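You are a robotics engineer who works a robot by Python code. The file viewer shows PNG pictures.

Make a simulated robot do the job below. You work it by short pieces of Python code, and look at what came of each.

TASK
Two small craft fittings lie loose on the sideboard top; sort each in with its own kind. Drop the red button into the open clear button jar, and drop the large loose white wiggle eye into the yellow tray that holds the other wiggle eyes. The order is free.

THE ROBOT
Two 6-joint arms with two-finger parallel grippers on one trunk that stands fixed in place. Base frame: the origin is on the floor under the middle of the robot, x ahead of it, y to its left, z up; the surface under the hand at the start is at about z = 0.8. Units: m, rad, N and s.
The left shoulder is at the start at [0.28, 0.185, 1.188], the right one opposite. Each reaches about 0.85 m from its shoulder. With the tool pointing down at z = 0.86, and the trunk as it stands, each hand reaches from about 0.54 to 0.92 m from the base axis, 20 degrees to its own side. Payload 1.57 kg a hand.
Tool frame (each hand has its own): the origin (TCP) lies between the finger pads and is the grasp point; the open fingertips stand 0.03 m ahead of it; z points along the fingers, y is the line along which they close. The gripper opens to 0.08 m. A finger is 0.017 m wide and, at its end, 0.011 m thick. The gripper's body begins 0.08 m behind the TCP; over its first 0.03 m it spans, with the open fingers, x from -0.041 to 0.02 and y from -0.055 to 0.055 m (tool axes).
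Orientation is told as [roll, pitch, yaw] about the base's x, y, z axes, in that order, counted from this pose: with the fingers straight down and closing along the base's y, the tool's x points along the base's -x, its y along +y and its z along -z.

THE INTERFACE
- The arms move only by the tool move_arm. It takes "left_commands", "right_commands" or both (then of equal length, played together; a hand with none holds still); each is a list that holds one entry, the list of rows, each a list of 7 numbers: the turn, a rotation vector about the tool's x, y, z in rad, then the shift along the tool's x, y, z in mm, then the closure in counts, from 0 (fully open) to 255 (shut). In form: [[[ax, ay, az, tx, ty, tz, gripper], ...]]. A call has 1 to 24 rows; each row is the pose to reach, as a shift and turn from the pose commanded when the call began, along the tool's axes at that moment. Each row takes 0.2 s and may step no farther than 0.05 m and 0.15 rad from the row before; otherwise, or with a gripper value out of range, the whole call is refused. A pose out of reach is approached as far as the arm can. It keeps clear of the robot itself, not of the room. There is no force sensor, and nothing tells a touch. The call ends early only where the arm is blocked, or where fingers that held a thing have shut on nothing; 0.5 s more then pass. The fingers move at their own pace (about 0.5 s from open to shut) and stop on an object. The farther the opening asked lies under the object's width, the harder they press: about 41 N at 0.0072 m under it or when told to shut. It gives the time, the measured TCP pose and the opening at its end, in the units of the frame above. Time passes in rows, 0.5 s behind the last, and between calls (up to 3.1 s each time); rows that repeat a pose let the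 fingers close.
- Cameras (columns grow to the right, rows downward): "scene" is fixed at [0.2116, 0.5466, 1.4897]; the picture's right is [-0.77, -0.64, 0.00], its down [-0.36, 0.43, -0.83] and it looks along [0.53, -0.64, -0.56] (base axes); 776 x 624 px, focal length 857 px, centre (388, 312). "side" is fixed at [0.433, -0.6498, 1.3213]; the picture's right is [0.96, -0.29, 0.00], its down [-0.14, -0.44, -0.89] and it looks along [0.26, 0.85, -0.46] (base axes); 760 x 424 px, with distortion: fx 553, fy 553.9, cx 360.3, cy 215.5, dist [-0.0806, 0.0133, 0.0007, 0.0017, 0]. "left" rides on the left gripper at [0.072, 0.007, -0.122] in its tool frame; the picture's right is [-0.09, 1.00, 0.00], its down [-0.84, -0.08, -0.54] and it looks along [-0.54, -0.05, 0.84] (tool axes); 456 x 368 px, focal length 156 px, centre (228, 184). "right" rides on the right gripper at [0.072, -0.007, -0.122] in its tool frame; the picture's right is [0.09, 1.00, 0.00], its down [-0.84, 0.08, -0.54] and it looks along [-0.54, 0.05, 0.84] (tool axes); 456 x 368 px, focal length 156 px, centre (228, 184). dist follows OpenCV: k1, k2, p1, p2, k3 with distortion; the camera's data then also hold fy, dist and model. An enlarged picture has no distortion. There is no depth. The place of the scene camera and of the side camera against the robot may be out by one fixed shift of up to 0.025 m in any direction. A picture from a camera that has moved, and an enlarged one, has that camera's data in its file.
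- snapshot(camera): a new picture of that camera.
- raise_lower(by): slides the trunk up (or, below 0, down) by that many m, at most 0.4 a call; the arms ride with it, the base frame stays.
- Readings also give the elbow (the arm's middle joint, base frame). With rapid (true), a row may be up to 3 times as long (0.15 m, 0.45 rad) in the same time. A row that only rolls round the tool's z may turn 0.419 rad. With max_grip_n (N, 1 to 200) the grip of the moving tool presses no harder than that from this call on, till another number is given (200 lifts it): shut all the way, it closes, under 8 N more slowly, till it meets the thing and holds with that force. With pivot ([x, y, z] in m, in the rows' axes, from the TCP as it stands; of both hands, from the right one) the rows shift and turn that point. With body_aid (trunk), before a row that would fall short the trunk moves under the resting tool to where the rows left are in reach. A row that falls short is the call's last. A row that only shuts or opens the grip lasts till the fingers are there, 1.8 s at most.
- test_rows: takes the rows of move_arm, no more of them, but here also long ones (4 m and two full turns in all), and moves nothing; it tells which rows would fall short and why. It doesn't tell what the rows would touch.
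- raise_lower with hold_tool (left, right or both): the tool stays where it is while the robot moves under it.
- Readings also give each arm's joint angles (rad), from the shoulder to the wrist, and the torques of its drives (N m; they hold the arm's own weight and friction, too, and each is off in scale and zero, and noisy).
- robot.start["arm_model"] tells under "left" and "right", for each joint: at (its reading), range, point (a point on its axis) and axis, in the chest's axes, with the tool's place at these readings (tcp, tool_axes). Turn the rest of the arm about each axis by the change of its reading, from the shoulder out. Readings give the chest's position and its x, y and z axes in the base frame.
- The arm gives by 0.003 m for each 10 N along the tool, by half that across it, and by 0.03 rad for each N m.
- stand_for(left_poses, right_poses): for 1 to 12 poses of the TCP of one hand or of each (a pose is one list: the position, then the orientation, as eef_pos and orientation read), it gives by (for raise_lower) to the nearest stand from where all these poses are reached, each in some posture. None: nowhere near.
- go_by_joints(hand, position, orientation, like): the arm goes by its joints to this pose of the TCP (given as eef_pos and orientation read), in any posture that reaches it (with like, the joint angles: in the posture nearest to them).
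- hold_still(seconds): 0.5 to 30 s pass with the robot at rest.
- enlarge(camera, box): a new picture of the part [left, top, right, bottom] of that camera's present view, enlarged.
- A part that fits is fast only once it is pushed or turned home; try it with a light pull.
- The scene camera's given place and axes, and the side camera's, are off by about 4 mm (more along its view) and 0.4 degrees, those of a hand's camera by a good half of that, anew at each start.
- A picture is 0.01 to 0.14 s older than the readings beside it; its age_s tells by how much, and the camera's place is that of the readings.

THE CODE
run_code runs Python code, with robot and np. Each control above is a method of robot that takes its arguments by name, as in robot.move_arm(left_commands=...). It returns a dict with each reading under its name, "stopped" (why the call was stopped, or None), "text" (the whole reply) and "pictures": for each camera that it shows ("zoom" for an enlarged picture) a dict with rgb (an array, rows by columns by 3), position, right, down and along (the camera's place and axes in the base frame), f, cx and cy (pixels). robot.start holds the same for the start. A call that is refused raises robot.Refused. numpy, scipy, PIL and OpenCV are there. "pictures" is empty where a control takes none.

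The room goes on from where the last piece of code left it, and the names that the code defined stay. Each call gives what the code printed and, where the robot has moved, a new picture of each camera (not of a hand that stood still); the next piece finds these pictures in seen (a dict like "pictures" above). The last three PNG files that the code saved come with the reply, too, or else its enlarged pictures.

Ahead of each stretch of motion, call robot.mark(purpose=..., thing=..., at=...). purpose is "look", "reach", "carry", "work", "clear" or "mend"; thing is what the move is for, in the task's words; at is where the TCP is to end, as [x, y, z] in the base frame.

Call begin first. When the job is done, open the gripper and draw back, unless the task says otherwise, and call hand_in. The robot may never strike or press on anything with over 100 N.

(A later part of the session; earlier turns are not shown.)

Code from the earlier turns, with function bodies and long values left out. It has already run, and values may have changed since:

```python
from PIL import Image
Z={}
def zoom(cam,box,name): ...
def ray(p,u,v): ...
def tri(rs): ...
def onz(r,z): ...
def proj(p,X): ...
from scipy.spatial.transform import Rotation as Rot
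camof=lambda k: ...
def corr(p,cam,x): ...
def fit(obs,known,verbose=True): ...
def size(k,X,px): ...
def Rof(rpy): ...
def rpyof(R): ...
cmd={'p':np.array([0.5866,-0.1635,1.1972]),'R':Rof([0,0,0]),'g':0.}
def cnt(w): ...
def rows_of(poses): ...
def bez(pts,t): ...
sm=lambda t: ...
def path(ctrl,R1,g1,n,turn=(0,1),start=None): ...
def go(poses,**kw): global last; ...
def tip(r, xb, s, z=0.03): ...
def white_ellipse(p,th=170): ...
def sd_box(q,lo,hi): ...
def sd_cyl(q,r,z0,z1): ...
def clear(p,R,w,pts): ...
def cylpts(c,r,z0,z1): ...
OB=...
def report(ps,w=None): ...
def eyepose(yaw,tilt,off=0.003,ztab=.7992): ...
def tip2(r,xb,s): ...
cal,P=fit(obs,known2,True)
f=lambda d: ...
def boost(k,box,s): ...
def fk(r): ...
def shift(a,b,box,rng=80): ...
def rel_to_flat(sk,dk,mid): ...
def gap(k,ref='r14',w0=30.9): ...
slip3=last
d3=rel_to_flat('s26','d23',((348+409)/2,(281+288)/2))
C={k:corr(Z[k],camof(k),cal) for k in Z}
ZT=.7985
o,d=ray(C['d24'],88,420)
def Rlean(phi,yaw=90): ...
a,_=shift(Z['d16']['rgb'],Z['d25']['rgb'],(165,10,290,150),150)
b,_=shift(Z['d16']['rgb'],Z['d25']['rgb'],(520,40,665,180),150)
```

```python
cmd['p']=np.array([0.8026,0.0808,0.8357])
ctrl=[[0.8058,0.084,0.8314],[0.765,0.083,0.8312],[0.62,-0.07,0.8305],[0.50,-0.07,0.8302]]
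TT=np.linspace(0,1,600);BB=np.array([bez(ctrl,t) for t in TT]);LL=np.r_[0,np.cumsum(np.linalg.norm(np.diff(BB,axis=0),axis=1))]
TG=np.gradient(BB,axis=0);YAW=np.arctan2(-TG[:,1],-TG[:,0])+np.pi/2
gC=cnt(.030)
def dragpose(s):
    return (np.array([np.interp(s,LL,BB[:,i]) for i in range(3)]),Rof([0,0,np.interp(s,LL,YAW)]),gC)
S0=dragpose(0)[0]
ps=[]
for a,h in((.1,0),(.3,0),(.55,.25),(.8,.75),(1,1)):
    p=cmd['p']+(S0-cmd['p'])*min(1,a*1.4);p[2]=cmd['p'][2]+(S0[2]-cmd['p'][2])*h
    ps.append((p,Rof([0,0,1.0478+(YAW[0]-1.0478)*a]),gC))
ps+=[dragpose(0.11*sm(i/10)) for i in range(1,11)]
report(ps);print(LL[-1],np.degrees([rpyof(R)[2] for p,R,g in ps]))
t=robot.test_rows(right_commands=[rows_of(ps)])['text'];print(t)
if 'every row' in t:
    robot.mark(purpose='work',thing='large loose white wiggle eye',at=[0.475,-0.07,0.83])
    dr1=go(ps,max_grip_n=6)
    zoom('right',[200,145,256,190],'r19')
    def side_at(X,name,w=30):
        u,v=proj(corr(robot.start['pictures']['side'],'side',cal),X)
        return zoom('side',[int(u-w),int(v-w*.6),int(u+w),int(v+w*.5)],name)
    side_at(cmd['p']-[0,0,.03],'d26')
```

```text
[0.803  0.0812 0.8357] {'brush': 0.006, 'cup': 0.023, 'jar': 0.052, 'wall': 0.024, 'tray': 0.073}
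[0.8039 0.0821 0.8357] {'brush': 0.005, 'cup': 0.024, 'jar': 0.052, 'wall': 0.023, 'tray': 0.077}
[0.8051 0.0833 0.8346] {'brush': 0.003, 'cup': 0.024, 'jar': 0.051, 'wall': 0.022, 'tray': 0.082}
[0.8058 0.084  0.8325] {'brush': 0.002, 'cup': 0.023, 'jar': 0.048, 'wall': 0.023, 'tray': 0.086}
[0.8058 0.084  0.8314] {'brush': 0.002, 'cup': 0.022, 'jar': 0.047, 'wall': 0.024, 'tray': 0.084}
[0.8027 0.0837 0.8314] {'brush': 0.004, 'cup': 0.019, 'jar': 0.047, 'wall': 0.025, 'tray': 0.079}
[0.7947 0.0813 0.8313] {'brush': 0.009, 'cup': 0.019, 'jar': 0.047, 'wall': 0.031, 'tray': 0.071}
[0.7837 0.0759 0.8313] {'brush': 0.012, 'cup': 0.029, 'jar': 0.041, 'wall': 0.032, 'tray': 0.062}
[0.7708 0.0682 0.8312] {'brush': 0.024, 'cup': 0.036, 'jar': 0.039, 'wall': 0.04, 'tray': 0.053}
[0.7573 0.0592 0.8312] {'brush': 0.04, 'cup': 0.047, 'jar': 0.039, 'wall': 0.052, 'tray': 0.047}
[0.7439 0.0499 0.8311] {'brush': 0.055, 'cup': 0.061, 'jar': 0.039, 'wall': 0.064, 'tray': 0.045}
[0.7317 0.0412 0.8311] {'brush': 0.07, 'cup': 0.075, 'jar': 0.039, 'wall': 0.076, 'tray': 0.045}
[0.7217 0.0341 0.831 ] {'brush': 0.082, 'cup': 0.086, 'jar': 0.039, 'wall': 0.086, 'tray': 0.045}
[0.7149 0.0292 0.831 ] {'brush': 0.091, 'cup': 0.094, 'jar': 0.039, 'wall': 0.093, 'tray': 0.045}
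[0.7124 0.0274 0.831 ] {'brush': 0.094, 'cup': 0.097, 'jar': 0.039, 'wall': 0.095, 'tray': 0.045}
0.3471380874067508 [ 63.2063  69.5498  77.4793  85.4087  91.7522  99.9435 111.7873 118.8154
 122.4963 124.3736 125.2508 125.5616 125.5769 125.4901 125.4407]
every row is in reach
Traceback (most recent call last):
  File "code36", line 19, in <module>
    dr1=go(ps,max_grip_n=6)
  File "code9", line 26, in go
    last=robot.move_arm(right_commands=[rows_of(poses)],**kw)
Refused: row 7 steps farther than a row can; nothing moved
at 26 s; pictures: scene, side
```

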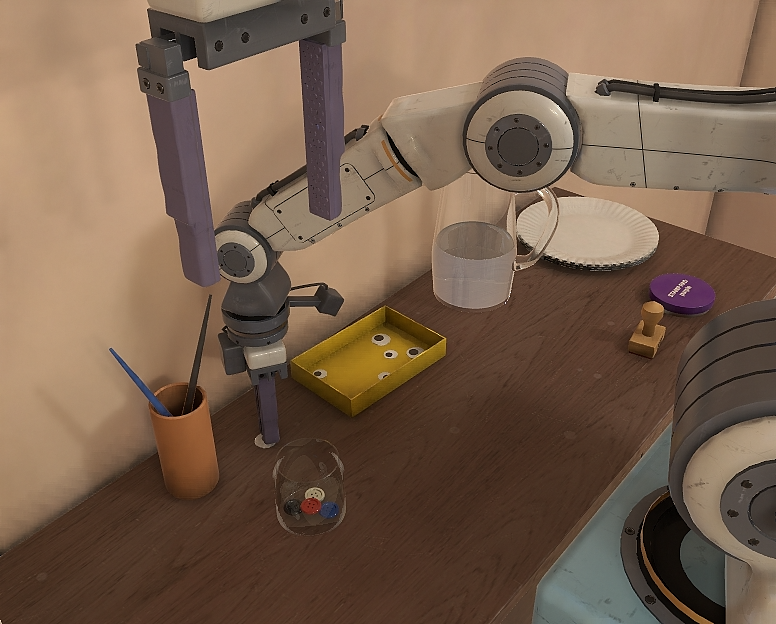

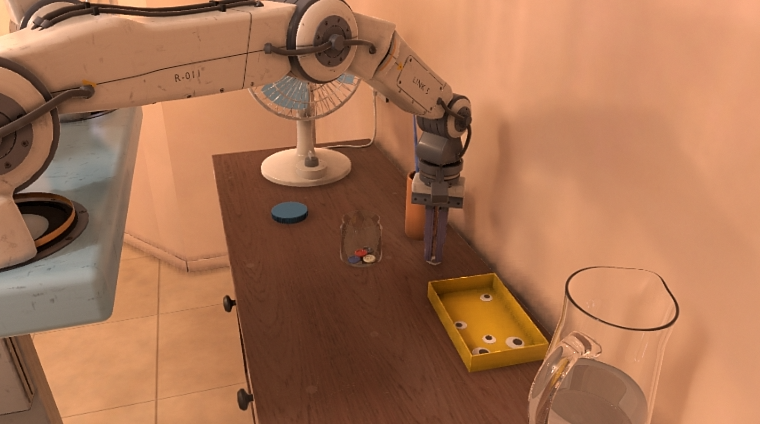

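```python
ctrl=[[0.8058,0.084,0.8314],[0.725,0.078,0.8311],[0.61,-0.07,0.8305],[0.50,-0.07,0.8302]]
BB=np.array([bez(ctrl,t) for t in TT]);LL=np.r_[0,np.cumsum(np.linalg.norm(np.diff(BB,axis=0),axis=1))]
TG=np.gradient(BB,axis=0);YAW=np.arctan2(-TG[:,1],-TG[:,0])+np.pi/2
ps=[]
for a,h in((.1,0),(.32,0),(.55,.25),(.78,.75),(1,1)):
    p=cmd['p']+(S0-cmd['p'])*min(1,a*1.4);p[2]=cmd['p'][2]+(S0[2]-cmd['p'][2])*h
    ps.append((p,Rof([0,0,1.0478+(YAW[0]-1.0478)*a]),gC))
ps+=[dragpose(0.12*sm(i/10)) for i in range(1,11)]
report(ps[4:]);print(LL[-1],np.degrees([rpyof(R)[2] for p,R,g in ps]))
def side_at(X,name,w=30):
    u,v=proj(corr(robot.start['pictures']['side'],'side',cal),X)
    return zoom('side',[int(u-w),int(v-w*.6),int(u+w),int(v+w*.5)],name)
assert min(clear(p,R,.03,OB['jar']) for p,R,g in ps)>.02
robot.mark(purpose='work',thing='large loose white wiggle eye',at=[0.475,-0.07,0.83])
dr1=go(ps,max_grip_n=6)
zoom('right',[200,145,256,190],'r19')
side_at(cmd['p']-[0,0,.03],'d26')
```

```text
[0.8058 0.084  0.8314] {'brush': 0.002, 'cup': 0.021, 'jar': 0.048, 'wall': 0.023, 'tray': 0.082}
[0.8025 0.0837 0.8314] {'brush': 0.004, 'cup': 0.02, 'jar': 0.046, 'wall': 0.026, 'tray': 0.08}
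[0.7935 0.0821 0.8314] {'brush': 0.009, 'cup': 0.019, 'jar': 0.044, 'wall': 0.034, 'tray': 0.075}
[0.7806 0.0782 0.8313] {'brush': 0.012, 'cup': 0.027, 'jar': 0.039, 'wall': 0.046, 'tray': 0.068}
[0.7656 0.0719 0.8312] {'brush': 0.025, 'cup': 0.037, 'jar': 0.035, 'wall': 0.055, 'tray': 0.06}
[0.7499 0.0636 0.8312] {'brush': 0.042, 'cup': 0.048, 'jar': 0.035, 'wall': 0.065, 'tray': 0.056}
[0.7347 0.0544 0.8311] {'brush': 0.059, 'cup': 0.062, 'jar': 0.035, 'wall': 0.077, 'tray': 0.055}
[0.721  0.0455 0.831 ] {'brush': 0.076, 'cup': 0.077, 'jar': 0.034, 'wall': 0.088, 'tray': 0.055}
[0.71   0.0379 0.831 ] {'brush': 0.089, 'cup': 0.09, 'jar': 0.034, 'wall': 0.098, 'tray': 0.055}
[0.7025 0.0326 0.831 ] {'brush': 0.098, 'cup': 0.099, 'jar': 0.035, 'wall': 0.105, 'tray': 0.055}
[0.6998 0.0307 0.831 ] {'brush': 0.101, 'cup': 0.102, 'jar': 0.036, 'wall': 0.108, 'tray': 0.055}
0.34722093634907547 [ 63.4721  71.0349  78.9414  86.8479  94.4107  96.8651 103.0025 109.835
 115.5551 119.6827 122.4025 124.0572 124.9683 125.3964 125.5195]
stopped None | cmd [0.6998 0.0307 0.831 ] [0.     0.     2.1907]
  t 29.8
  right_eef_pos [0.6989, 0.0314, 0.8318]
  right_orientation [-0.001, 0.004, 2.188]
  right_width 0.0299
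  right_joint angles [-0.476, 1.112, 0.0, 1.567, -0.007, 0.463, -1.705]
  right_joint torques [0.09, -17.3, 0.24, -3.27, -0.13, -0.06, 0.12]
  right_elbow [0.5557, -0.0435, 1.304]
  chest position [0.2794, 0.0003, 1.1881]
r19 (368, 456, 3) {'position': array([ 0.7473, -0.025 ,  0.9537]), 'right': array([-0.7574, -0.6529,  0.0011]), 'down': array([-0.5489,  0.6376,  0.5406]), 'along': array([-0.3536,  0.4088, -0.8413]), 'f': 1273.4, 'cx': 228.0, 'cy': 318.4, 'age_s': 0.031}
d26 (422, 760, 3) {'position': array([ 0.433 , -0.6498,  1.3213]), 'right': array([ 0.9563, -0.2923,  0.    ]), 'down': array([-0.1357, -0.4439, -0.8858]), 'along': array([ 0.2589,  0.8471, -0.4641]), 'f': 6990.5, 'cx': 67.5, 'cy': -674.0, 'age_s': 0.062}
at 30 s; pictures: scene, right, side, r19.png, d26.png
```

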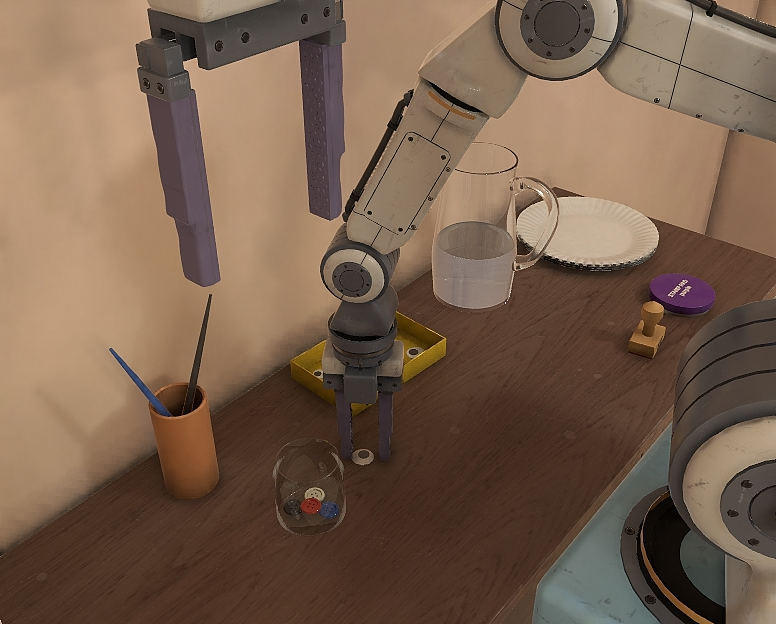

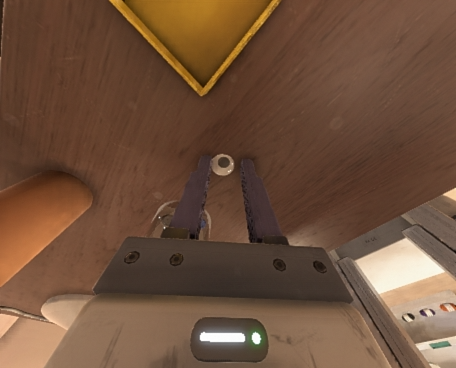

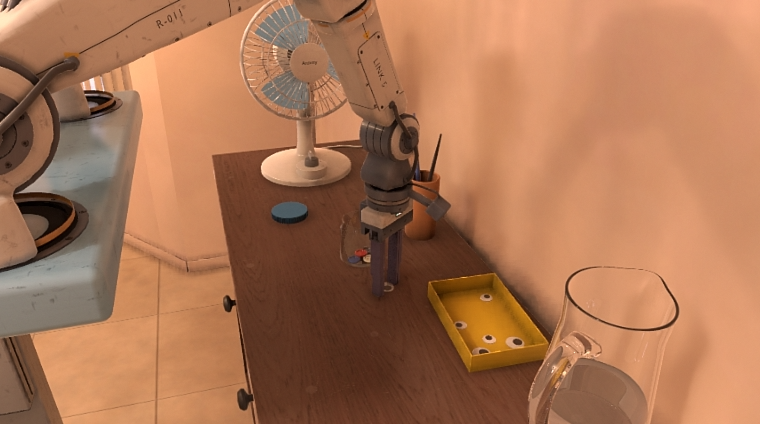

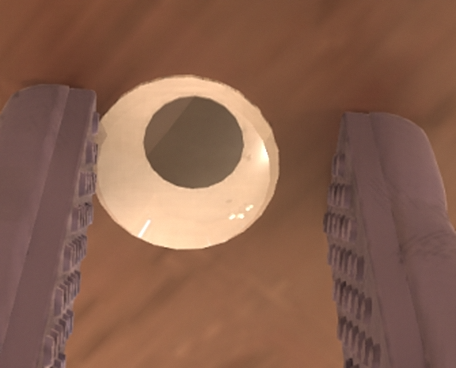

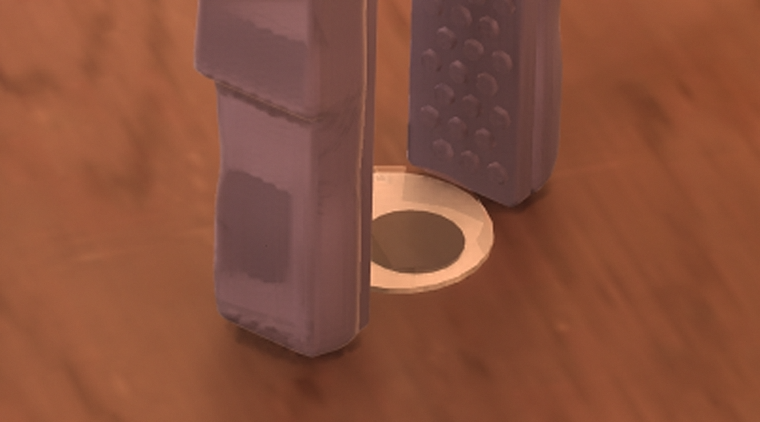

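```python
r=robot.raise_lower(by=0.12,hold_tool='right');last=r
print(r['text']);print(fk(r)[0]+[0,0,r['chest position'][2]-1.1881])
zoom('right',[200,145,256,190],'r20')
side_at(cmd['p']-[0,0,.03],'d27')
```

```text
t: 32.6
left_eef_pos: [0.5379, 0.2869, 1.3965]
left_orientation: [0.001, -0.001, 0.001]
left_width: 0.0799
left_joint angles: [0.374, -0.155, 0.0, 1.908, 0.0, 1.391, -0.374]
left_joint torques: [0.25, -4.47, 0.3, -5.88, 0.03, 0.14, -0.03]
left_elbow: [0.2657, 0.1797, 1.6354]
right_eef_pos: [0.6992, 0.0308, 0.8301]
right_orientation: [0.004, 0.001, 2.187]
right_width: 0.0299
right_joint angles: [-0.476, 1.449, 0.0, 1.309, -0.007, 0.384, -1.703]
right_joint torques: [0.05, -17.7, 0.25, -3.19, -0.08, -0.11, 0.09]
right_elbow: [0.5743, -0.0345, 1.3112]
trunk travel left (down, up): [-0.903, 0.087]
chest position: [0.281, -0.0002, 1.3086]
chest axes: [[1.0, 0.0, -0.0001], [0.0, 1.0, 0.0], [0.0001, 0.0, 1.0]]
[0.6993 0.0312 0.8314]
r20 (368, 456, 3) {'position': array([ 0.7471, -0.0244,  0.9523]), 'right': array([-0.7593, -0.6507,  0.0026]), 'down': array([-0.5467,  0.6401,  0.5397]), 'along': array([-0.3529,  0.4084, -0.8418]), 'f': 1273.4, 'cx': 228.0, 'cy': 318.4, 'age_s': 0.043}
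d27 (422, 760, 3) {'position': array([ 0.433 , -0.6498,  1.3213]), 'right': array([ 0.9563, -0.2923,  0.    ]), 'down': array([-0.1357, -0.4439, -0.8858]), 'along': array([ 0.2589,  0.8471, -0.4641]), 'f': 6990.5, 'cx': 67.5, 'cy': -674.0, 'age_s': 0.074}
at 33 s; pictures: scene, left, side, r20.png, d27.png
```

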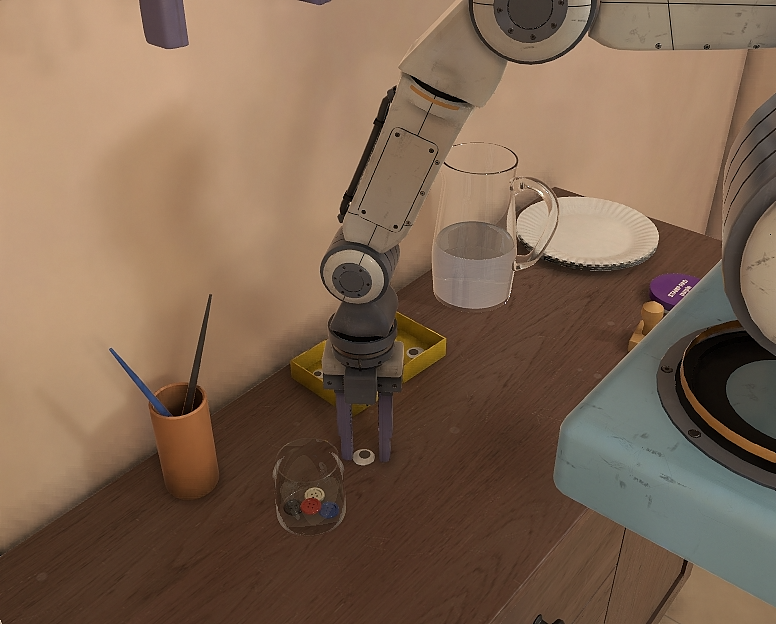

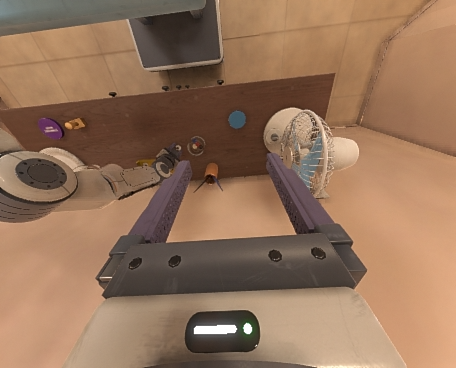

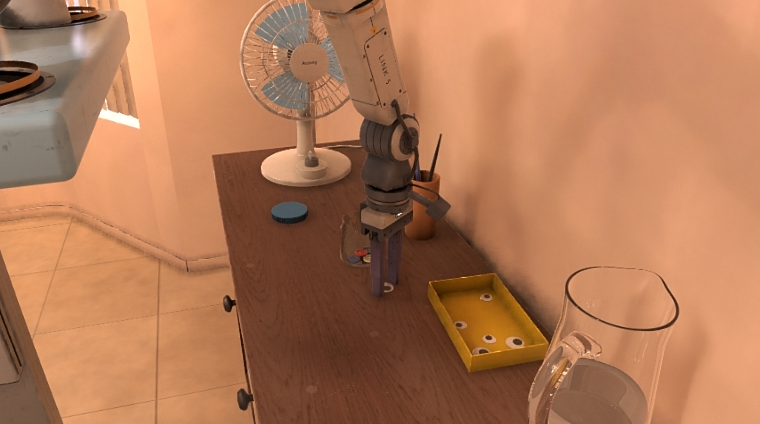

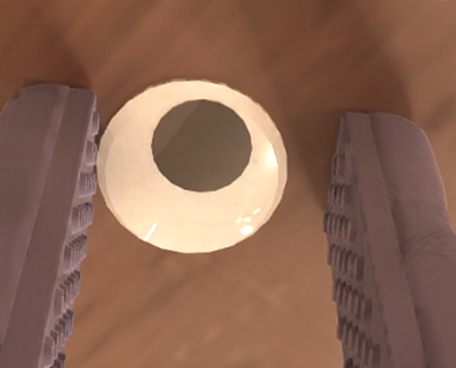

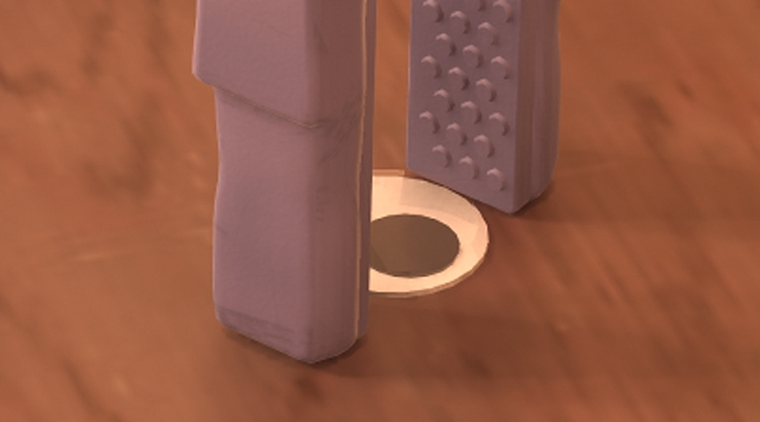

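```python
cmd['p']=cmd['p']+[0,0,-0.0005]
ps=[dragpose(0.12+(LL[-1]-0.12)*sm(i/15)) for i in range(1,16)]
def pivpose(xB,zB,phi,gapw,y=-0.07):
    R=Rlean(phi);return np.array([xB,y,zB])-R@np.array([0,-gapw/2,.03]),R
tst=ps[2::3]+[(*pivpose(.4875,.800,f,.022),gC) for f in(0,7,14,21,27,31,20,10,0,-4)]
t=robot.test_rows(right_commands=[rows_of(tst)])['text'];print(t)
if 'every row' in t:
    dr2=go(ps)
    zoom('right',[195,135,285,200],'r21')
    side_at(cmd['p']-[0.005,0,.03],'d28',40)
```

```text
every row is in reach
stopped None | cmd [ 0.5    -0.07    0.8302] [0.    0.    1.573]
  t 36.1
  right_eef_pos [0.4994, -0.0702, 0.8294]
  right_orientation [-0.005, -0.002, 1.574]
  right_width 0.0299
  right_joint angles [-0.485, 1.377, 0.0, 2.173, -0.002, -0.412, -1.089]
  right_joint torques [0.27, -12.98, 0.26, 1.28, -0.15, -0.09, 0.11]
  right_elbow [0.5696, -0.0307, 1.3394]
  chest position [0.281, -0.0003, 1.3086]
r21 (368, 456, 3) {'position': array([ 0.5063, -0.1428,  0.9522]), 'right': array([-0.9953, -0.0969, -0.0023]), 'down': array([-0.0826,  0.8353,  0.5434]), 'along': array([-0.0508,  0.541 , -0.8394]), 'f': 792.3, 'cx': 167.2, 'cy': 267.6, 'age_s': 0.049}
d28 (422, 760, 3) {'position': array([ 0.433 , -0.6498,  1.3213]), 'right': array([ 0.9563, -0.2923,  0.    ]), 'down': array([-0.1357, -0.4439, -0.8858]), 'along': array([ 0.2589,  0.8471, -0.4641]), 'f': 5144.0, 'cx': 1276.0, 'cy': -1086.2, 'age_s': 0.113}
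at 36 s; pictures: scene, right, side, r21.png, d28.png
```

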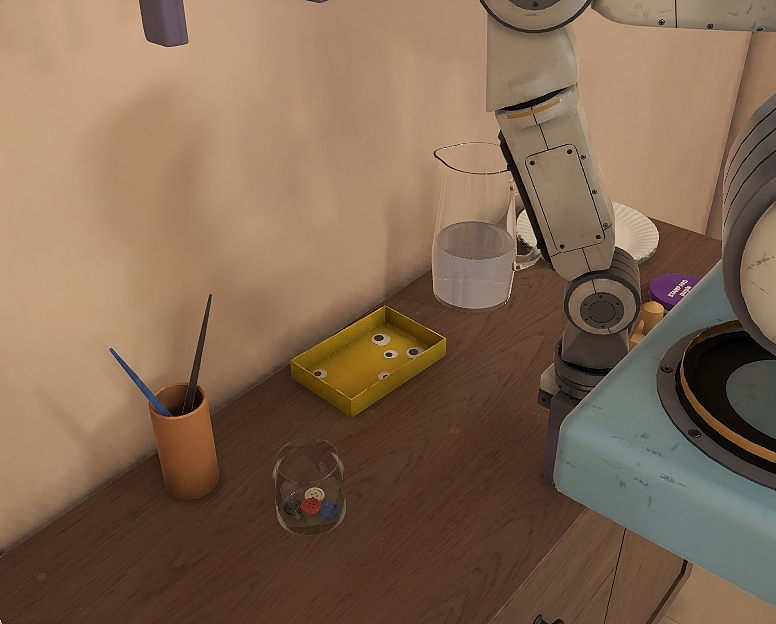

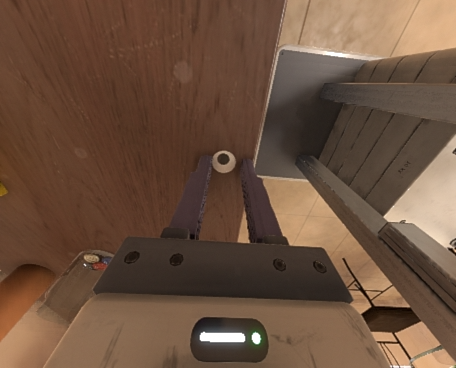

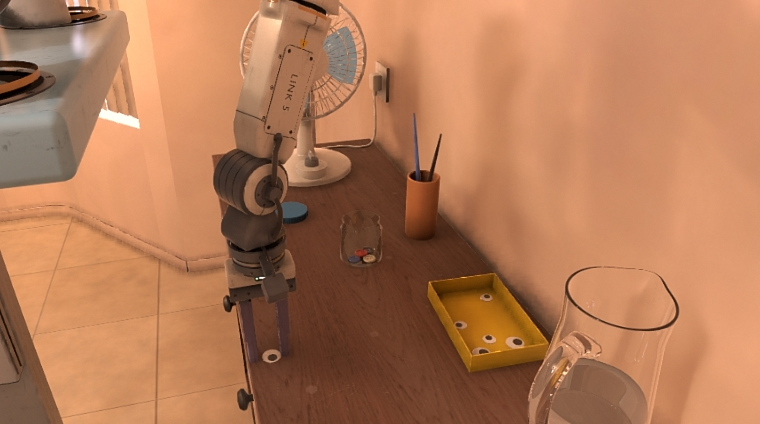

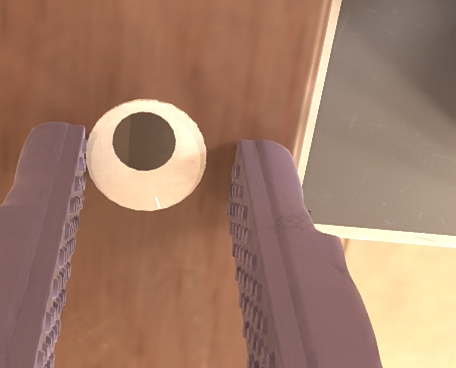

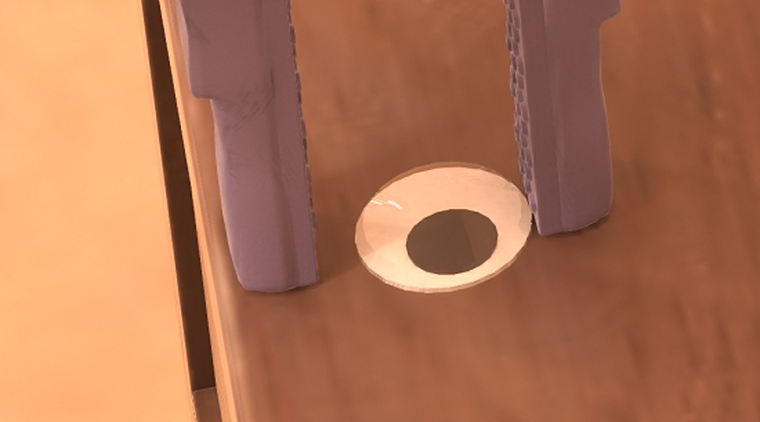

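```python
p=zoom('right',[208,125,272,177],'r22')
C={k:corr(Z[k],camof(k),cal) for k in Z}
ey=tri([ray(C['r21'],146,154.5),ray(C['d28'],443.5,228.5)]);print('eye',ey)
a=tri([ray(C['r21'],240,139),ray(C['d28'],315,285)]);b=tri([ray(C['r21'],85,126),ray(C['d28'],538,236)]);print(a,b)
zt=ey[0][2]-.0007
im=p['rgb'].astype(float)
for v in(30,100,170):
    row=im[v-2:v+3].mean(0)
    print(v,[(round(float(onz(ray(C['r22'],u,v),zt)[0]),4),int(row[u,1])) for u in range(350,440,4)])
print(fk(dr2),dr2['chest position'])
for uv in((240,421),(228,421),(262,421),(178,20),(190,20)): print(onz(ray(C['d28'],*uv),zt))
zoom('scene',[500,540,590,612],'s29')
```

```text
r22 (368, 456, 3) {'position': array([ 0.5063, -0.1428,  0.9522]), 'right': array([-0.9953, -0.0969, -0.0023]), 'down': array([-0.0826,  0.8353,  0.5434]), 'along': array([-0.0508,  0.541 , -0.8394]), 'f': 1106.7, 'cx': 143.1, 'cy': 417.5, 'age_s': 0.049}
eye (array([ 0.5017, -0.0742,  0.8016]), [0.0006, 0.0006])
(array([ 0.4827, -0.0786,  0.7999]), [0.0006, 0.0006]) (array([ 0.5144, -0.0792,  0.8013]), [0.0006, 0.0006])
30 [(0.4741, 121), (0.4735, 123), (0.473, 125), (0.4725, 135), (0.472, 157), (0.4714, 139), (0.4709, 139), (0.4704, 201), (0.4699, 196), (0.4693, 193), (0.4688, 94), (0.4683, 95), (0.4678, 95), (0.4672, 96), (0.4667, 95), (0.4662, 96), (0.4657, 96), (0.4651, 96), (0.4646, 97), (0.4641, 97), (0.4636, 98), (0.463, 99), (0.4625, 99)]
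100 [(0.4722, 144), (0.4717, 155), (0.4711, 130), (0.4706, 191), (0.47, 238), (0.4695, 233), (0.4689, 180), (0.4684, 126), (0.4679, 130), (0.4673, 127), (0.4668, 127), (0.4662, 127), (0.4657, 126), (0.4651, 126), (0.4646, 125), (0.4641, 124), (0.4635, 121), (0.463, 119), (0.4624, 118), (0.4619, 117), (0.4613, 117), (0.4608, 116), (0.4603, 116)]
170 [(0.4702, 247), (0.4696, 244), (0.4691, 247), (0.4685, 132), (0.468, 132), (0.4674, 134), (0.4668, 134), (0.4663, 134), (0.4657, 133), (0.4652, 134), (0.4646, 133), (0.464, 133), (0.4635, 132), (0.4629, 131), (0.4623, 131), (0.4618, 130), (0.4612, 129), (0.4607, 128), (0.4601, 127), (0.4595, 127), (0.459, 128), (0.4584, 128), (0.4578, 128)]
(array([ 0.4977, -0.0694,  0.7101]), array([-0.0029, -0.0023,  1.5757])) [0.281, -0.0003, 1.3086]
[ 0.4687 -0.1028  0.8009]
[ 0.4672 -0.1023  0.8009]
[ 0.4716 -0.1037  0.8009]
[ 0.47   -0.0164  0.8009]
[ 0.4717 -0.0169  0.8009]
s29 (624, 776, 3) {'position': array([0.2116, 0.5466, 1.4897]), 'right': array([-0.7703, -0.6376,  0.    ]), 'down': array([-0.359 ,  0.4337, -0.8264]), 'along': array([ 0.527 , -0.6366, -0.563 ]), 'f': 7391.1, 'cx': -965.7, 'cy': -1964.3, 'age_s': 0.104}
at 36 s; pictures: r22.png, s29.png
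```

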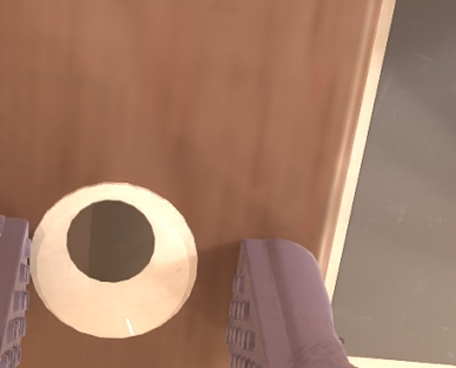

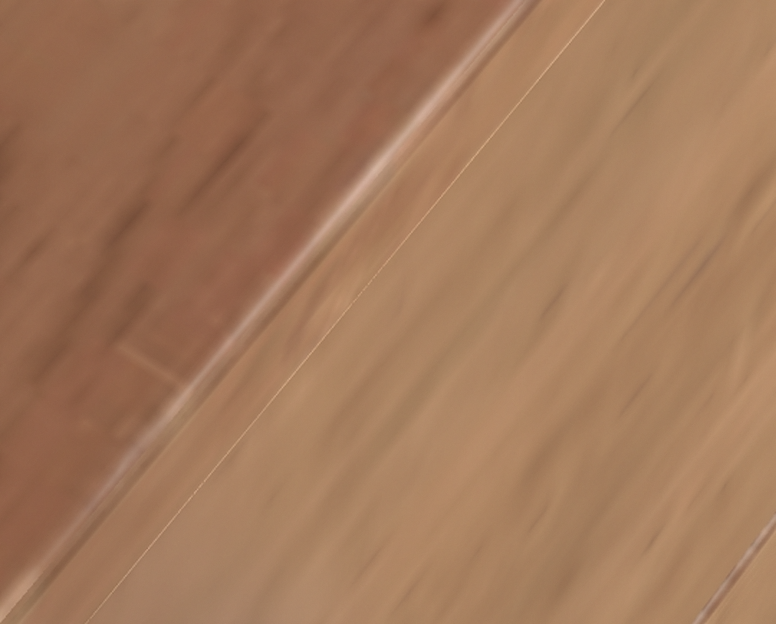

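```python
zB=0.8008
seq=[(.512,0),(.506,0),(.500,0),(.496,0),(.4945,3),(.4935,9),(.4927,16),(.4922,22),(.492,25)]
ps=[(*pivpose(x,zB,f,.030,y=-0.07-0.002*min(1,i/4)),gC) for i,(x,f) in enumerate(seq)]
ed1=go(ps)
zoom('right',[195,130,265,187],'r23')
side_at([.478,-.073,.80],'d29',30)
```

```text
stopped None | cmd [ 0.4657 -0.072   0.8216] [-0.4363  0.      1.5708]
  t 38.5
  right_eef_pos [0.465, -0.0712, 0.8226]
  right_orientation [-0.437, -0.003, 1.566]
  right_width 0.0299
  right_joint angles [-0.894, 1.621, 0.0, 2.311, 0.377, -1.105, -0.897]
  right_joint torques [-0.11, -11.35, 0.24, 2.37, 0.31, -0.43, 0.1]
  right_elbow [0.4838, 0.0697, 1.2571]
  chest position [0.281, -0.0002, 1.3086]
r23 (368, 456, 3) {'position': array([ 0.4198, -0.1437,  0.936 ]), 'right': array([-0.9029, -0.0869, -0.4211]), 'down': array([-0.2956,  0.8365,  0.4613]), 'along': array([ 0.3122,  0.541 , -0.781 ]), 'f': 1009.6, 'cx': 215.1, 'cy': 348.6, 'age_s': 0.041}
d29 (422, 760, 3) {'position': array([ 0.433 , -0.6498,  1.3213]), 'right': array([ 0.9563, -0.2923,  0.    ]), 'down': array([-0.1357, -0.4439, -0.8858]), 'along': array([ 0.2589,  0.8471, -0.4641]), 'f': 6840.7, 'cx': 1721.7, 'cy': -1571.4, 'age_s': 0.071}
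at 39 s; pictures: scene, right, side, r23.png, d29.png
```

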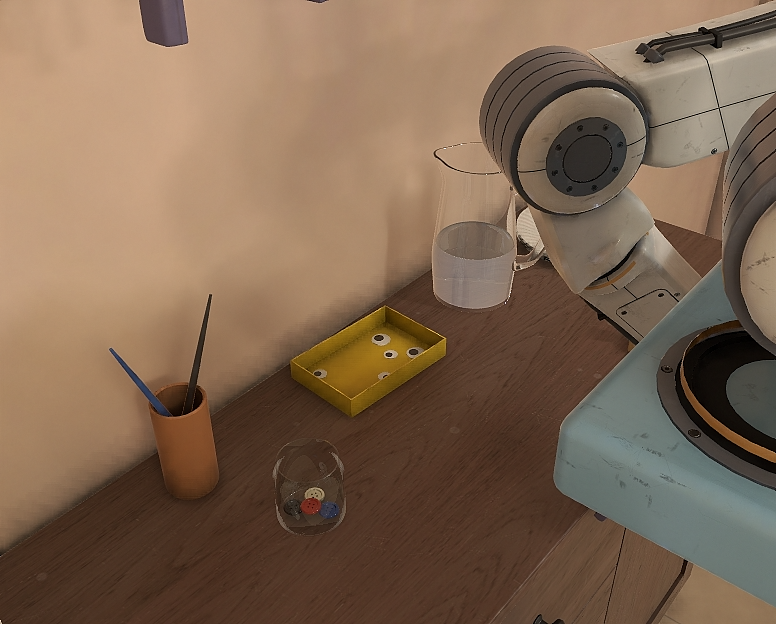

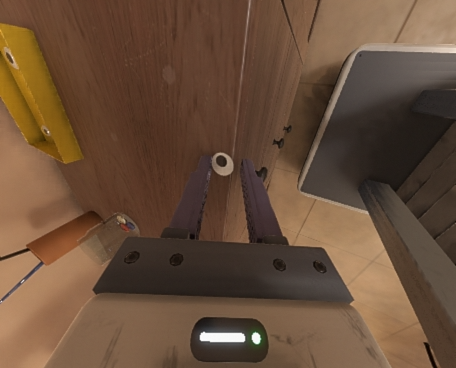

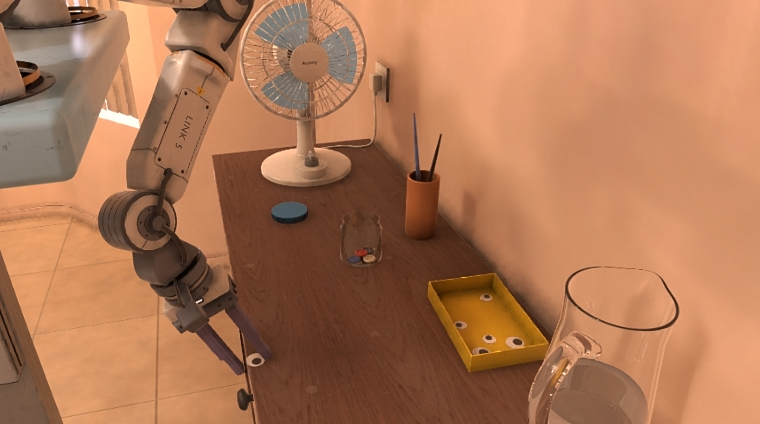

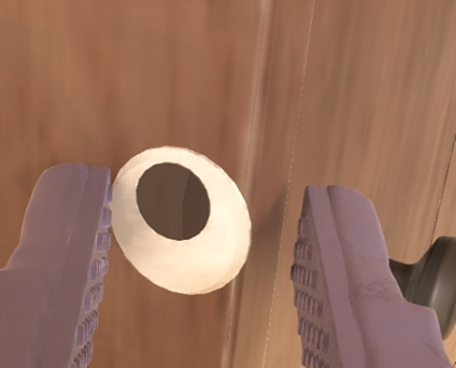

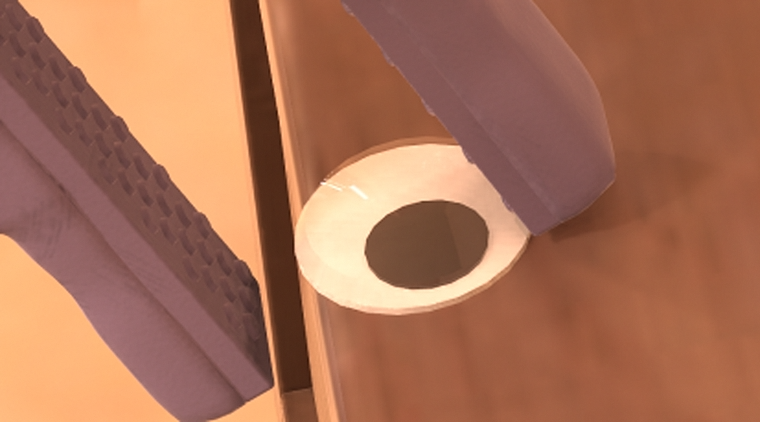

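```python
C={k:corr(Z[k],camof(k),cal) for k in Z}
def state(rk,dk,eye,A,Bc,edge_r=None):
    C={k:corr(Z[k],camof(k),cal) for k in(rk,dk)}
    ey=tri([ray(C[rk],*eye[0]),ray(C[dk],*eye[1])]);a=tri([ray(C[rk],*A[0]),ray(C[dk],*A[1])]);b=tri([ray(C[rk],*Bc[0]),ray(C[dk],*Bc[1])])
    print('eye',ey,'\nA-eye',(a[0]-ey[0])*1000,a[1],'\nB-eye',(b[0]-ey[0])*1000,b[1]);return ey[0]
e1=white_ellipse(Z['r23'],165);e2=white_ellipse(Z['d29'],170);print(e1,e2)
ey=state('r23','d29',((180.5,220.5),(413,226)),((306,185),(272,385)),((110,168),(533,236)))
print('side only',onz(ray(C['d29'],413,226),.8016),onz(ray(C['d28'],443.5,228.5),.8016))
for uv in((316,421),(329,421),(343,421),(260,0),(270,0)): print(uv,onz(ray(C['d29'],*uv),.798))
for uv in((262,0),(272,0),(315,0),(222,367),(231,367),(264,367)): 
    o,d=ray(C['r23'],*uv);print(uv,onz((o,d),ey[2]-.0007),o+d*(.470-o[0])/d[0])
Image.fromarray(Z['d29']['rgb']).crop((220,100,640,422)).resize((1050,805),Image.BICUBIC).save('b3.png')
```

```text
((183.12237548828125, 220.1641845703125), (125.37769317626953, 155.1306915283203), 152.43202209472656) ((401.5081787109375, 231.40792846679688), (164.99473571777344, 214.7594451904297), 84.22472381591797)
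eye (array([ 0.4797, -0.0738,  0.8006]), [0.0003, 0.0003]) 
A-eye [-16.454   -6.1169 -12.1304] [0.0007, 0.0007] 
B-eye [12.0621 -6.5475  1.4571] [0.0006, 0.0006]
side only [ 0.4794 -0.0752  0.8016] [ 0.5011 -0.074   0.8016]
(316, 421) [ 0.4663 -0.0972  0.798 ]
(329, 421) [ 0.4675 -0.0976  0.798 ]
(343, 421) [ 0.4689 -0.098   0.798 ]
(260, 0) [ 0.468 -0.03   0.798]
(270, 0) [ 0.4691 -0.0303  0.798 ]
(262, 0) [ 0.4706 -0.1096  0.7999] [ 0.47   -0.11    0.8015]
(272, 0) [ 0.4691 -0.1099  0.7999] [ 0.47   -0.1093  0.7976]
(315, 0) [ 0.463  -0.111   0.7999] [ 0.47   -0.1056  0.7783]
(222, 367) [ 0.4705 -0.0482  0.7999] [ 0.47   -0.0491  0.8012]
(231, 367) [ 0.4688 -0.0488  0.7999] [ 0.47   -0.0465  0.7968]
(264, 367) [ 0.463  -0.0509  0.7999] [ 0.47   -0.0358  0.7783]
at 39 s; pictures: b3.png
```

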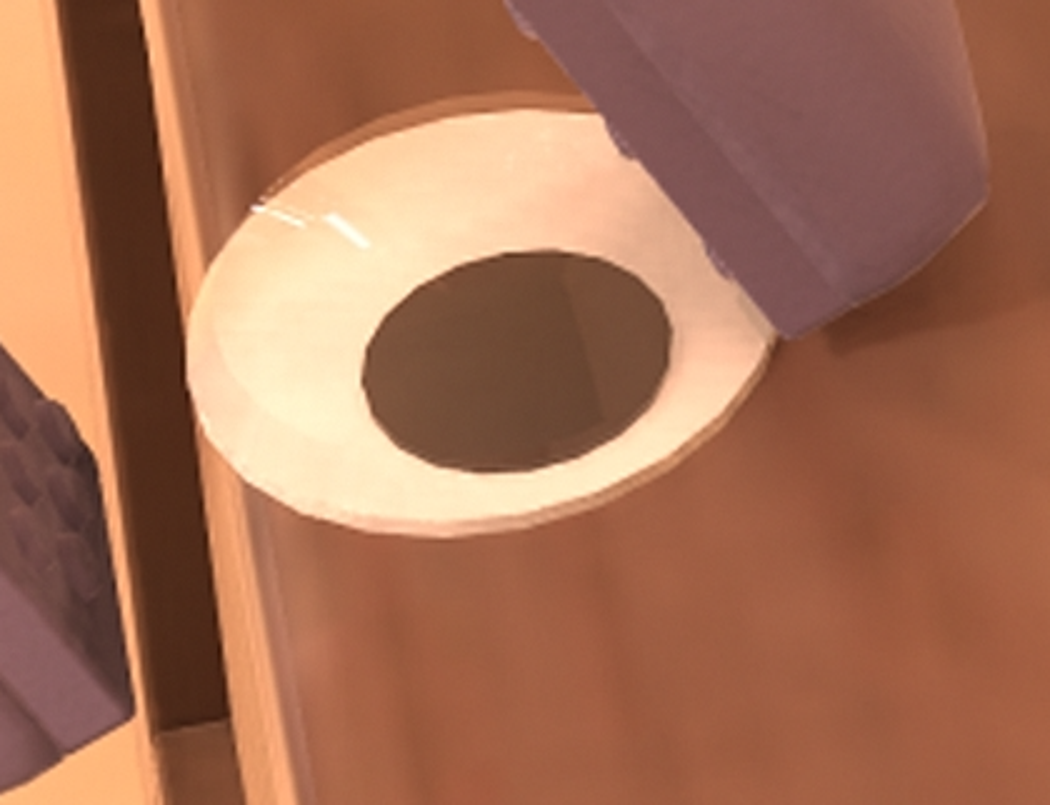

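```python
yE=-0.0737
pp=pivpose(.4891,.7997,25,.0221,y=yE);print(pp[0]-cmd['p'])
ed2=go([(*pp,gC),(*pp,255)],max_grip_n=1)
zoom('right',[195,130,265,187],'r24')
side_at([.478,-.073,.80],'d30',30)
```

```text
[ 0.0007 -0.0017  0.0006]
stopped None | cmd [ 0.4664 -0.0737  0.8222] [-0.4363  0.      1.5708]
  t 39.4
  right_eef_pos [0.4661, -0.0745, 0.8227]
  right_orientation [-0.437, -0.003, 1.566]
  right_width 0.0215
  right_joint angles [-0.883, 1.621, 0.0, 2.316, 0.372, -1.114, -0.902]
  right_joint torques [0.8, -12.44, 0.19, 2.62, 0.58, -0.46, 0.04]
  right_elbow [0.4865, 0.0685, 1.2565]
  chest position [0.2809, -0.0002, 1.3086]
r24 (368, 456, 3) {'position': array([ 0.4208, -0.147 ,  0.9374]), 'right': array([-0.9022, -0.0868, -0.4225]), 'down': array([-0.2968,  0.8358,  0.462 ]), 'along': array([ 0.3131,  0.5421, -0.7798]), 'f': 1009.6, 'cx': 215.1, 'cy': 348.6, 'age_s': 0.041}
d30 (422, 760, 3) {'position': array([ 0.433 , -0.6498,  1.3213]), 'right': array([ 0.9563, -0.2923,  0.    ]), 'down': array([-0.1357, -0.4439, -0.8858]), 'along': array([ 0.2589,  0.8471, -0.4641]), 'f': 6840.7, 'cx': 1721.7, 'cy': -1571.4, 'age_s': 0.105}
at 39 s; pictures: scene, right, side, r24.png, d30.png
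```

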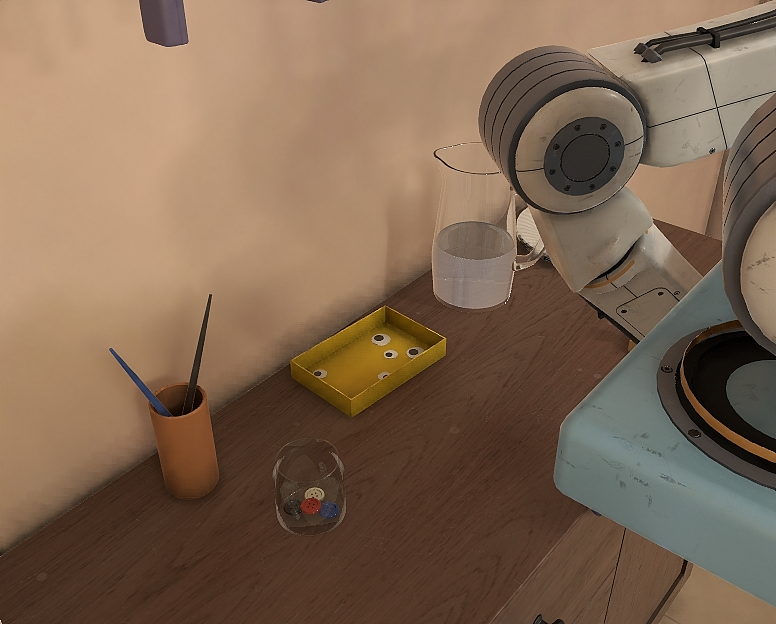

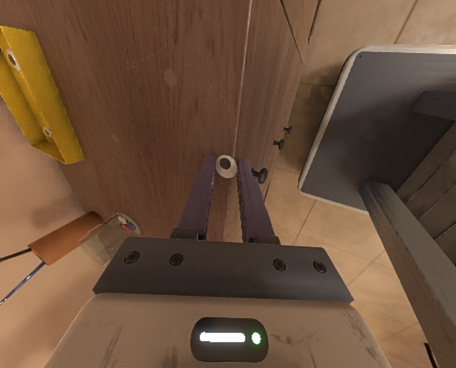

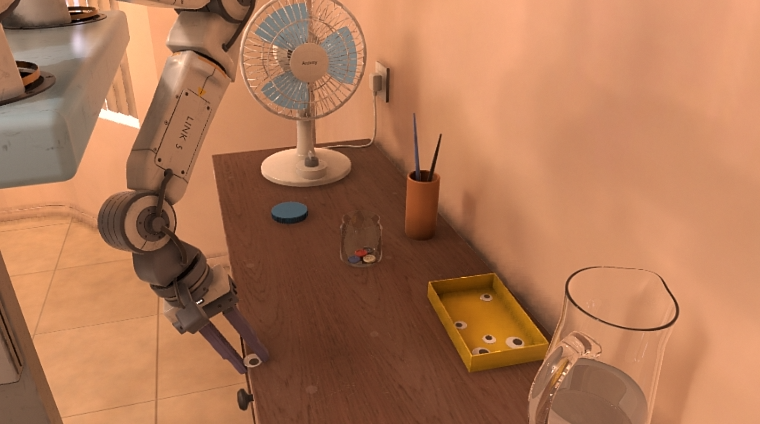

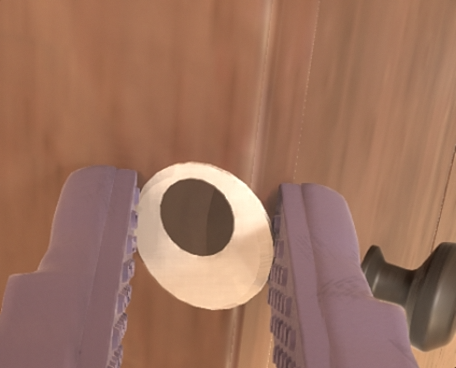

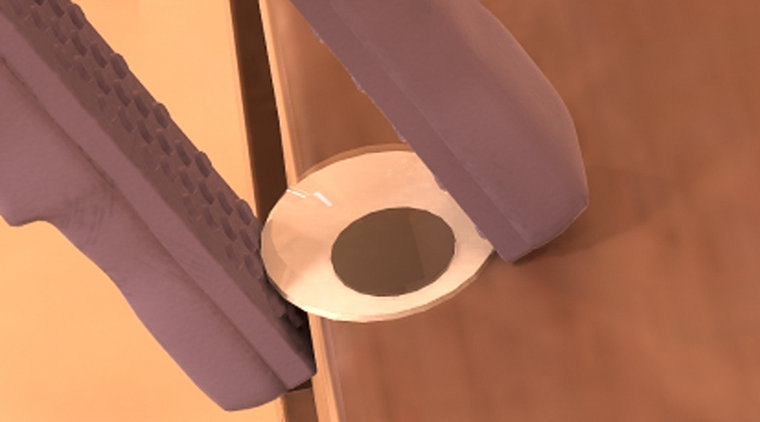

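```python
seq=[(.4891,.7997,23.5),(.4891,.7998,20),(.4891,.8000,15),(.4891,.8003,9.5),(.4891,.8006,4),(.4891,.8009,0),(.4891,.8012,-3),(.491,.8013,-4),(.497,.8013,-4),(.505,.8013,-3),(.511,.8012,-1.5),(.513,.8012,0)]
ed3=go([(*pivpose(x,z,f,.0221,y=yE),255) for x,z,f in seq])
zoom('right',[195,130,265,187],'r25')
side_at([.501,-.073,.805],'d31',30)
```

```text
stopped None | cmd [ 0.502  -0.0737  0.8312] [0.     0.     1.5708]
  t 42.6
  right_eef_pos [0.5018, -0.0742, 0.8315]
  right_orientation [0.0, -0.001, 1.573]
  right_width 0.0216
  right_joint angles [-0.463, 1.372, 0.0, 2.171, 0.002, -0.403, -1.108]
  right_joint torques [-0.14, -13.85, 0.28, 1.08, 0.06, -0.11, 0.05]
  right_elbow [0.5725, -0.0356, 1.3362]
  chest position [0.281, -0.0003, 1.3086]
r25 (368, 456, 3) {'position': array([ 0.5071, -0.147 ,  0.9536]), 'right': array([-0.9956, -0.0936, -0.002 ]), 'down': array([-0.0798,  0.8368,  0.5416]), 'along': array([-0.049 ,  0.5395, -0.8406]), 'f': 1009.6, 'cx': 215.1, 'cy': 348.6, 'age_s': 0.044}
d31 (422, 760, 3) {'position': array([ 0.433 , -0.6498,  1.3213]), 'right': array([ 0.9563, -0.2923,  0.    ]), 'down': array([-0.1357, -0.4439, -0.8858]), 'along': array([ 0.2589,  0.8471, -0.4641]), 'f': 6876.7, 'cx': 1513.5, 'cy': -1503.1, 'age_s': 0.074}
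at 43 s; pictures: scene, right, side, r25.png, d31.png
```

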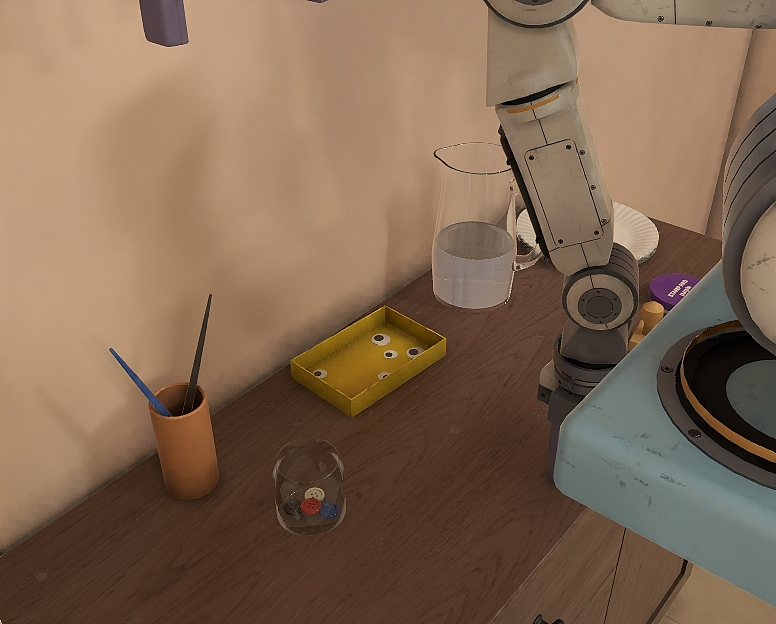

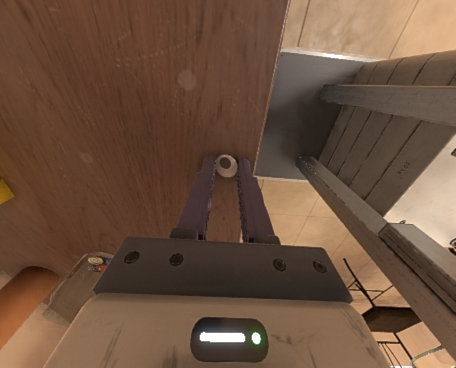

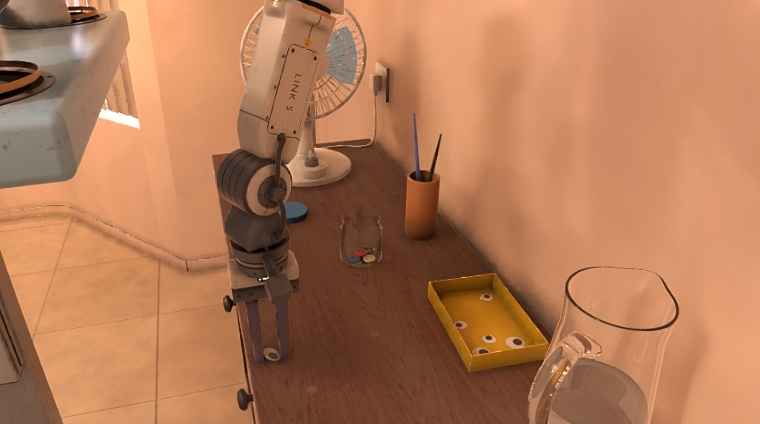

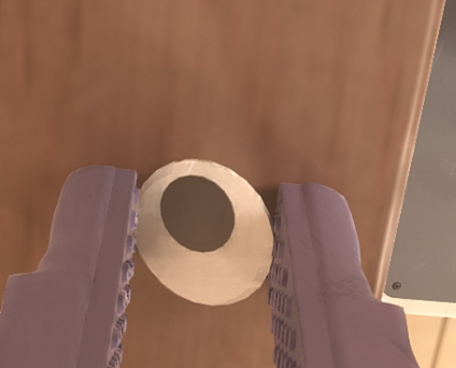

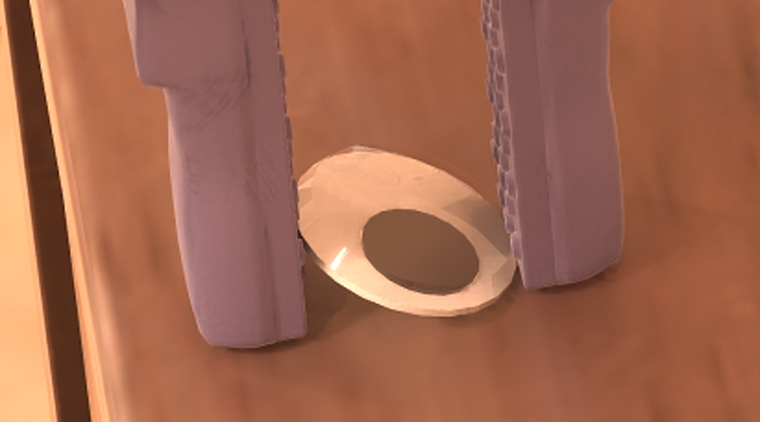

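```python
p0=cmd['p'].copy();R90=cmd['R']
ed4=go([(p0+[0,0,h],R90,255) for h in(.001,.0025,.004,.0055,.0065,.007)],max_grip_n=2)
zoom('right',[195,130,265,187],'r26')
side_at([.501,-.073,.805],'d32',30)
```

```text
stopped None | cmd [ 0.502  -0.0737  0.8382] [0.     0.     1.5708]
  t 44.2
  right_eef_pos [0.5014, -0.0737, 0.8376]
  right_orientation [-0.002, -0.001, 1.573]
  right_width 0.0215
  right_joint angles [-0.468, 1.351, 0.0, 2.192, 0.003, -0.401, -1.107]
  right_joint torques [0.2, -13.91, 0.17, 1.2, -0.04, 0.01, 0.07]
  right_elbow [0.5751, -0.0367, 1.3454]
  chest position [0.281, -0.0003, 1.3086]
r26 (368, 456, 3) {'position': array([ 0.5076, -0.1462,  0.9595]), 'right': array([-0.9956, -0.0933, -0.0008]), 'down': array([-0.079 ,  0.8377,  0.5404]), 'along': array([-0.0497,  0.5381, -0.8414]), 'f': 1009.6, 'cx': 215.1, 'cy': 348.6, 'age_s': 0.028}
d32 (422, 760, 3) {'position': array([ 0.433 , -0.6498,  1.3213]), 'right': array([ 0.9563, -0.2923,  0.    ]), 'down': array([-0.1357, -0.4439, -0.8858]), 'along': array([ 0.2589,  0.8471, -0.4641]), 'f': 6876.7, 'cx': 1513.5, 'cy': -1503.1, 'age_s': 0.059}
at 44 s; pictures: scene, right, side, r26.png, d32.png
```

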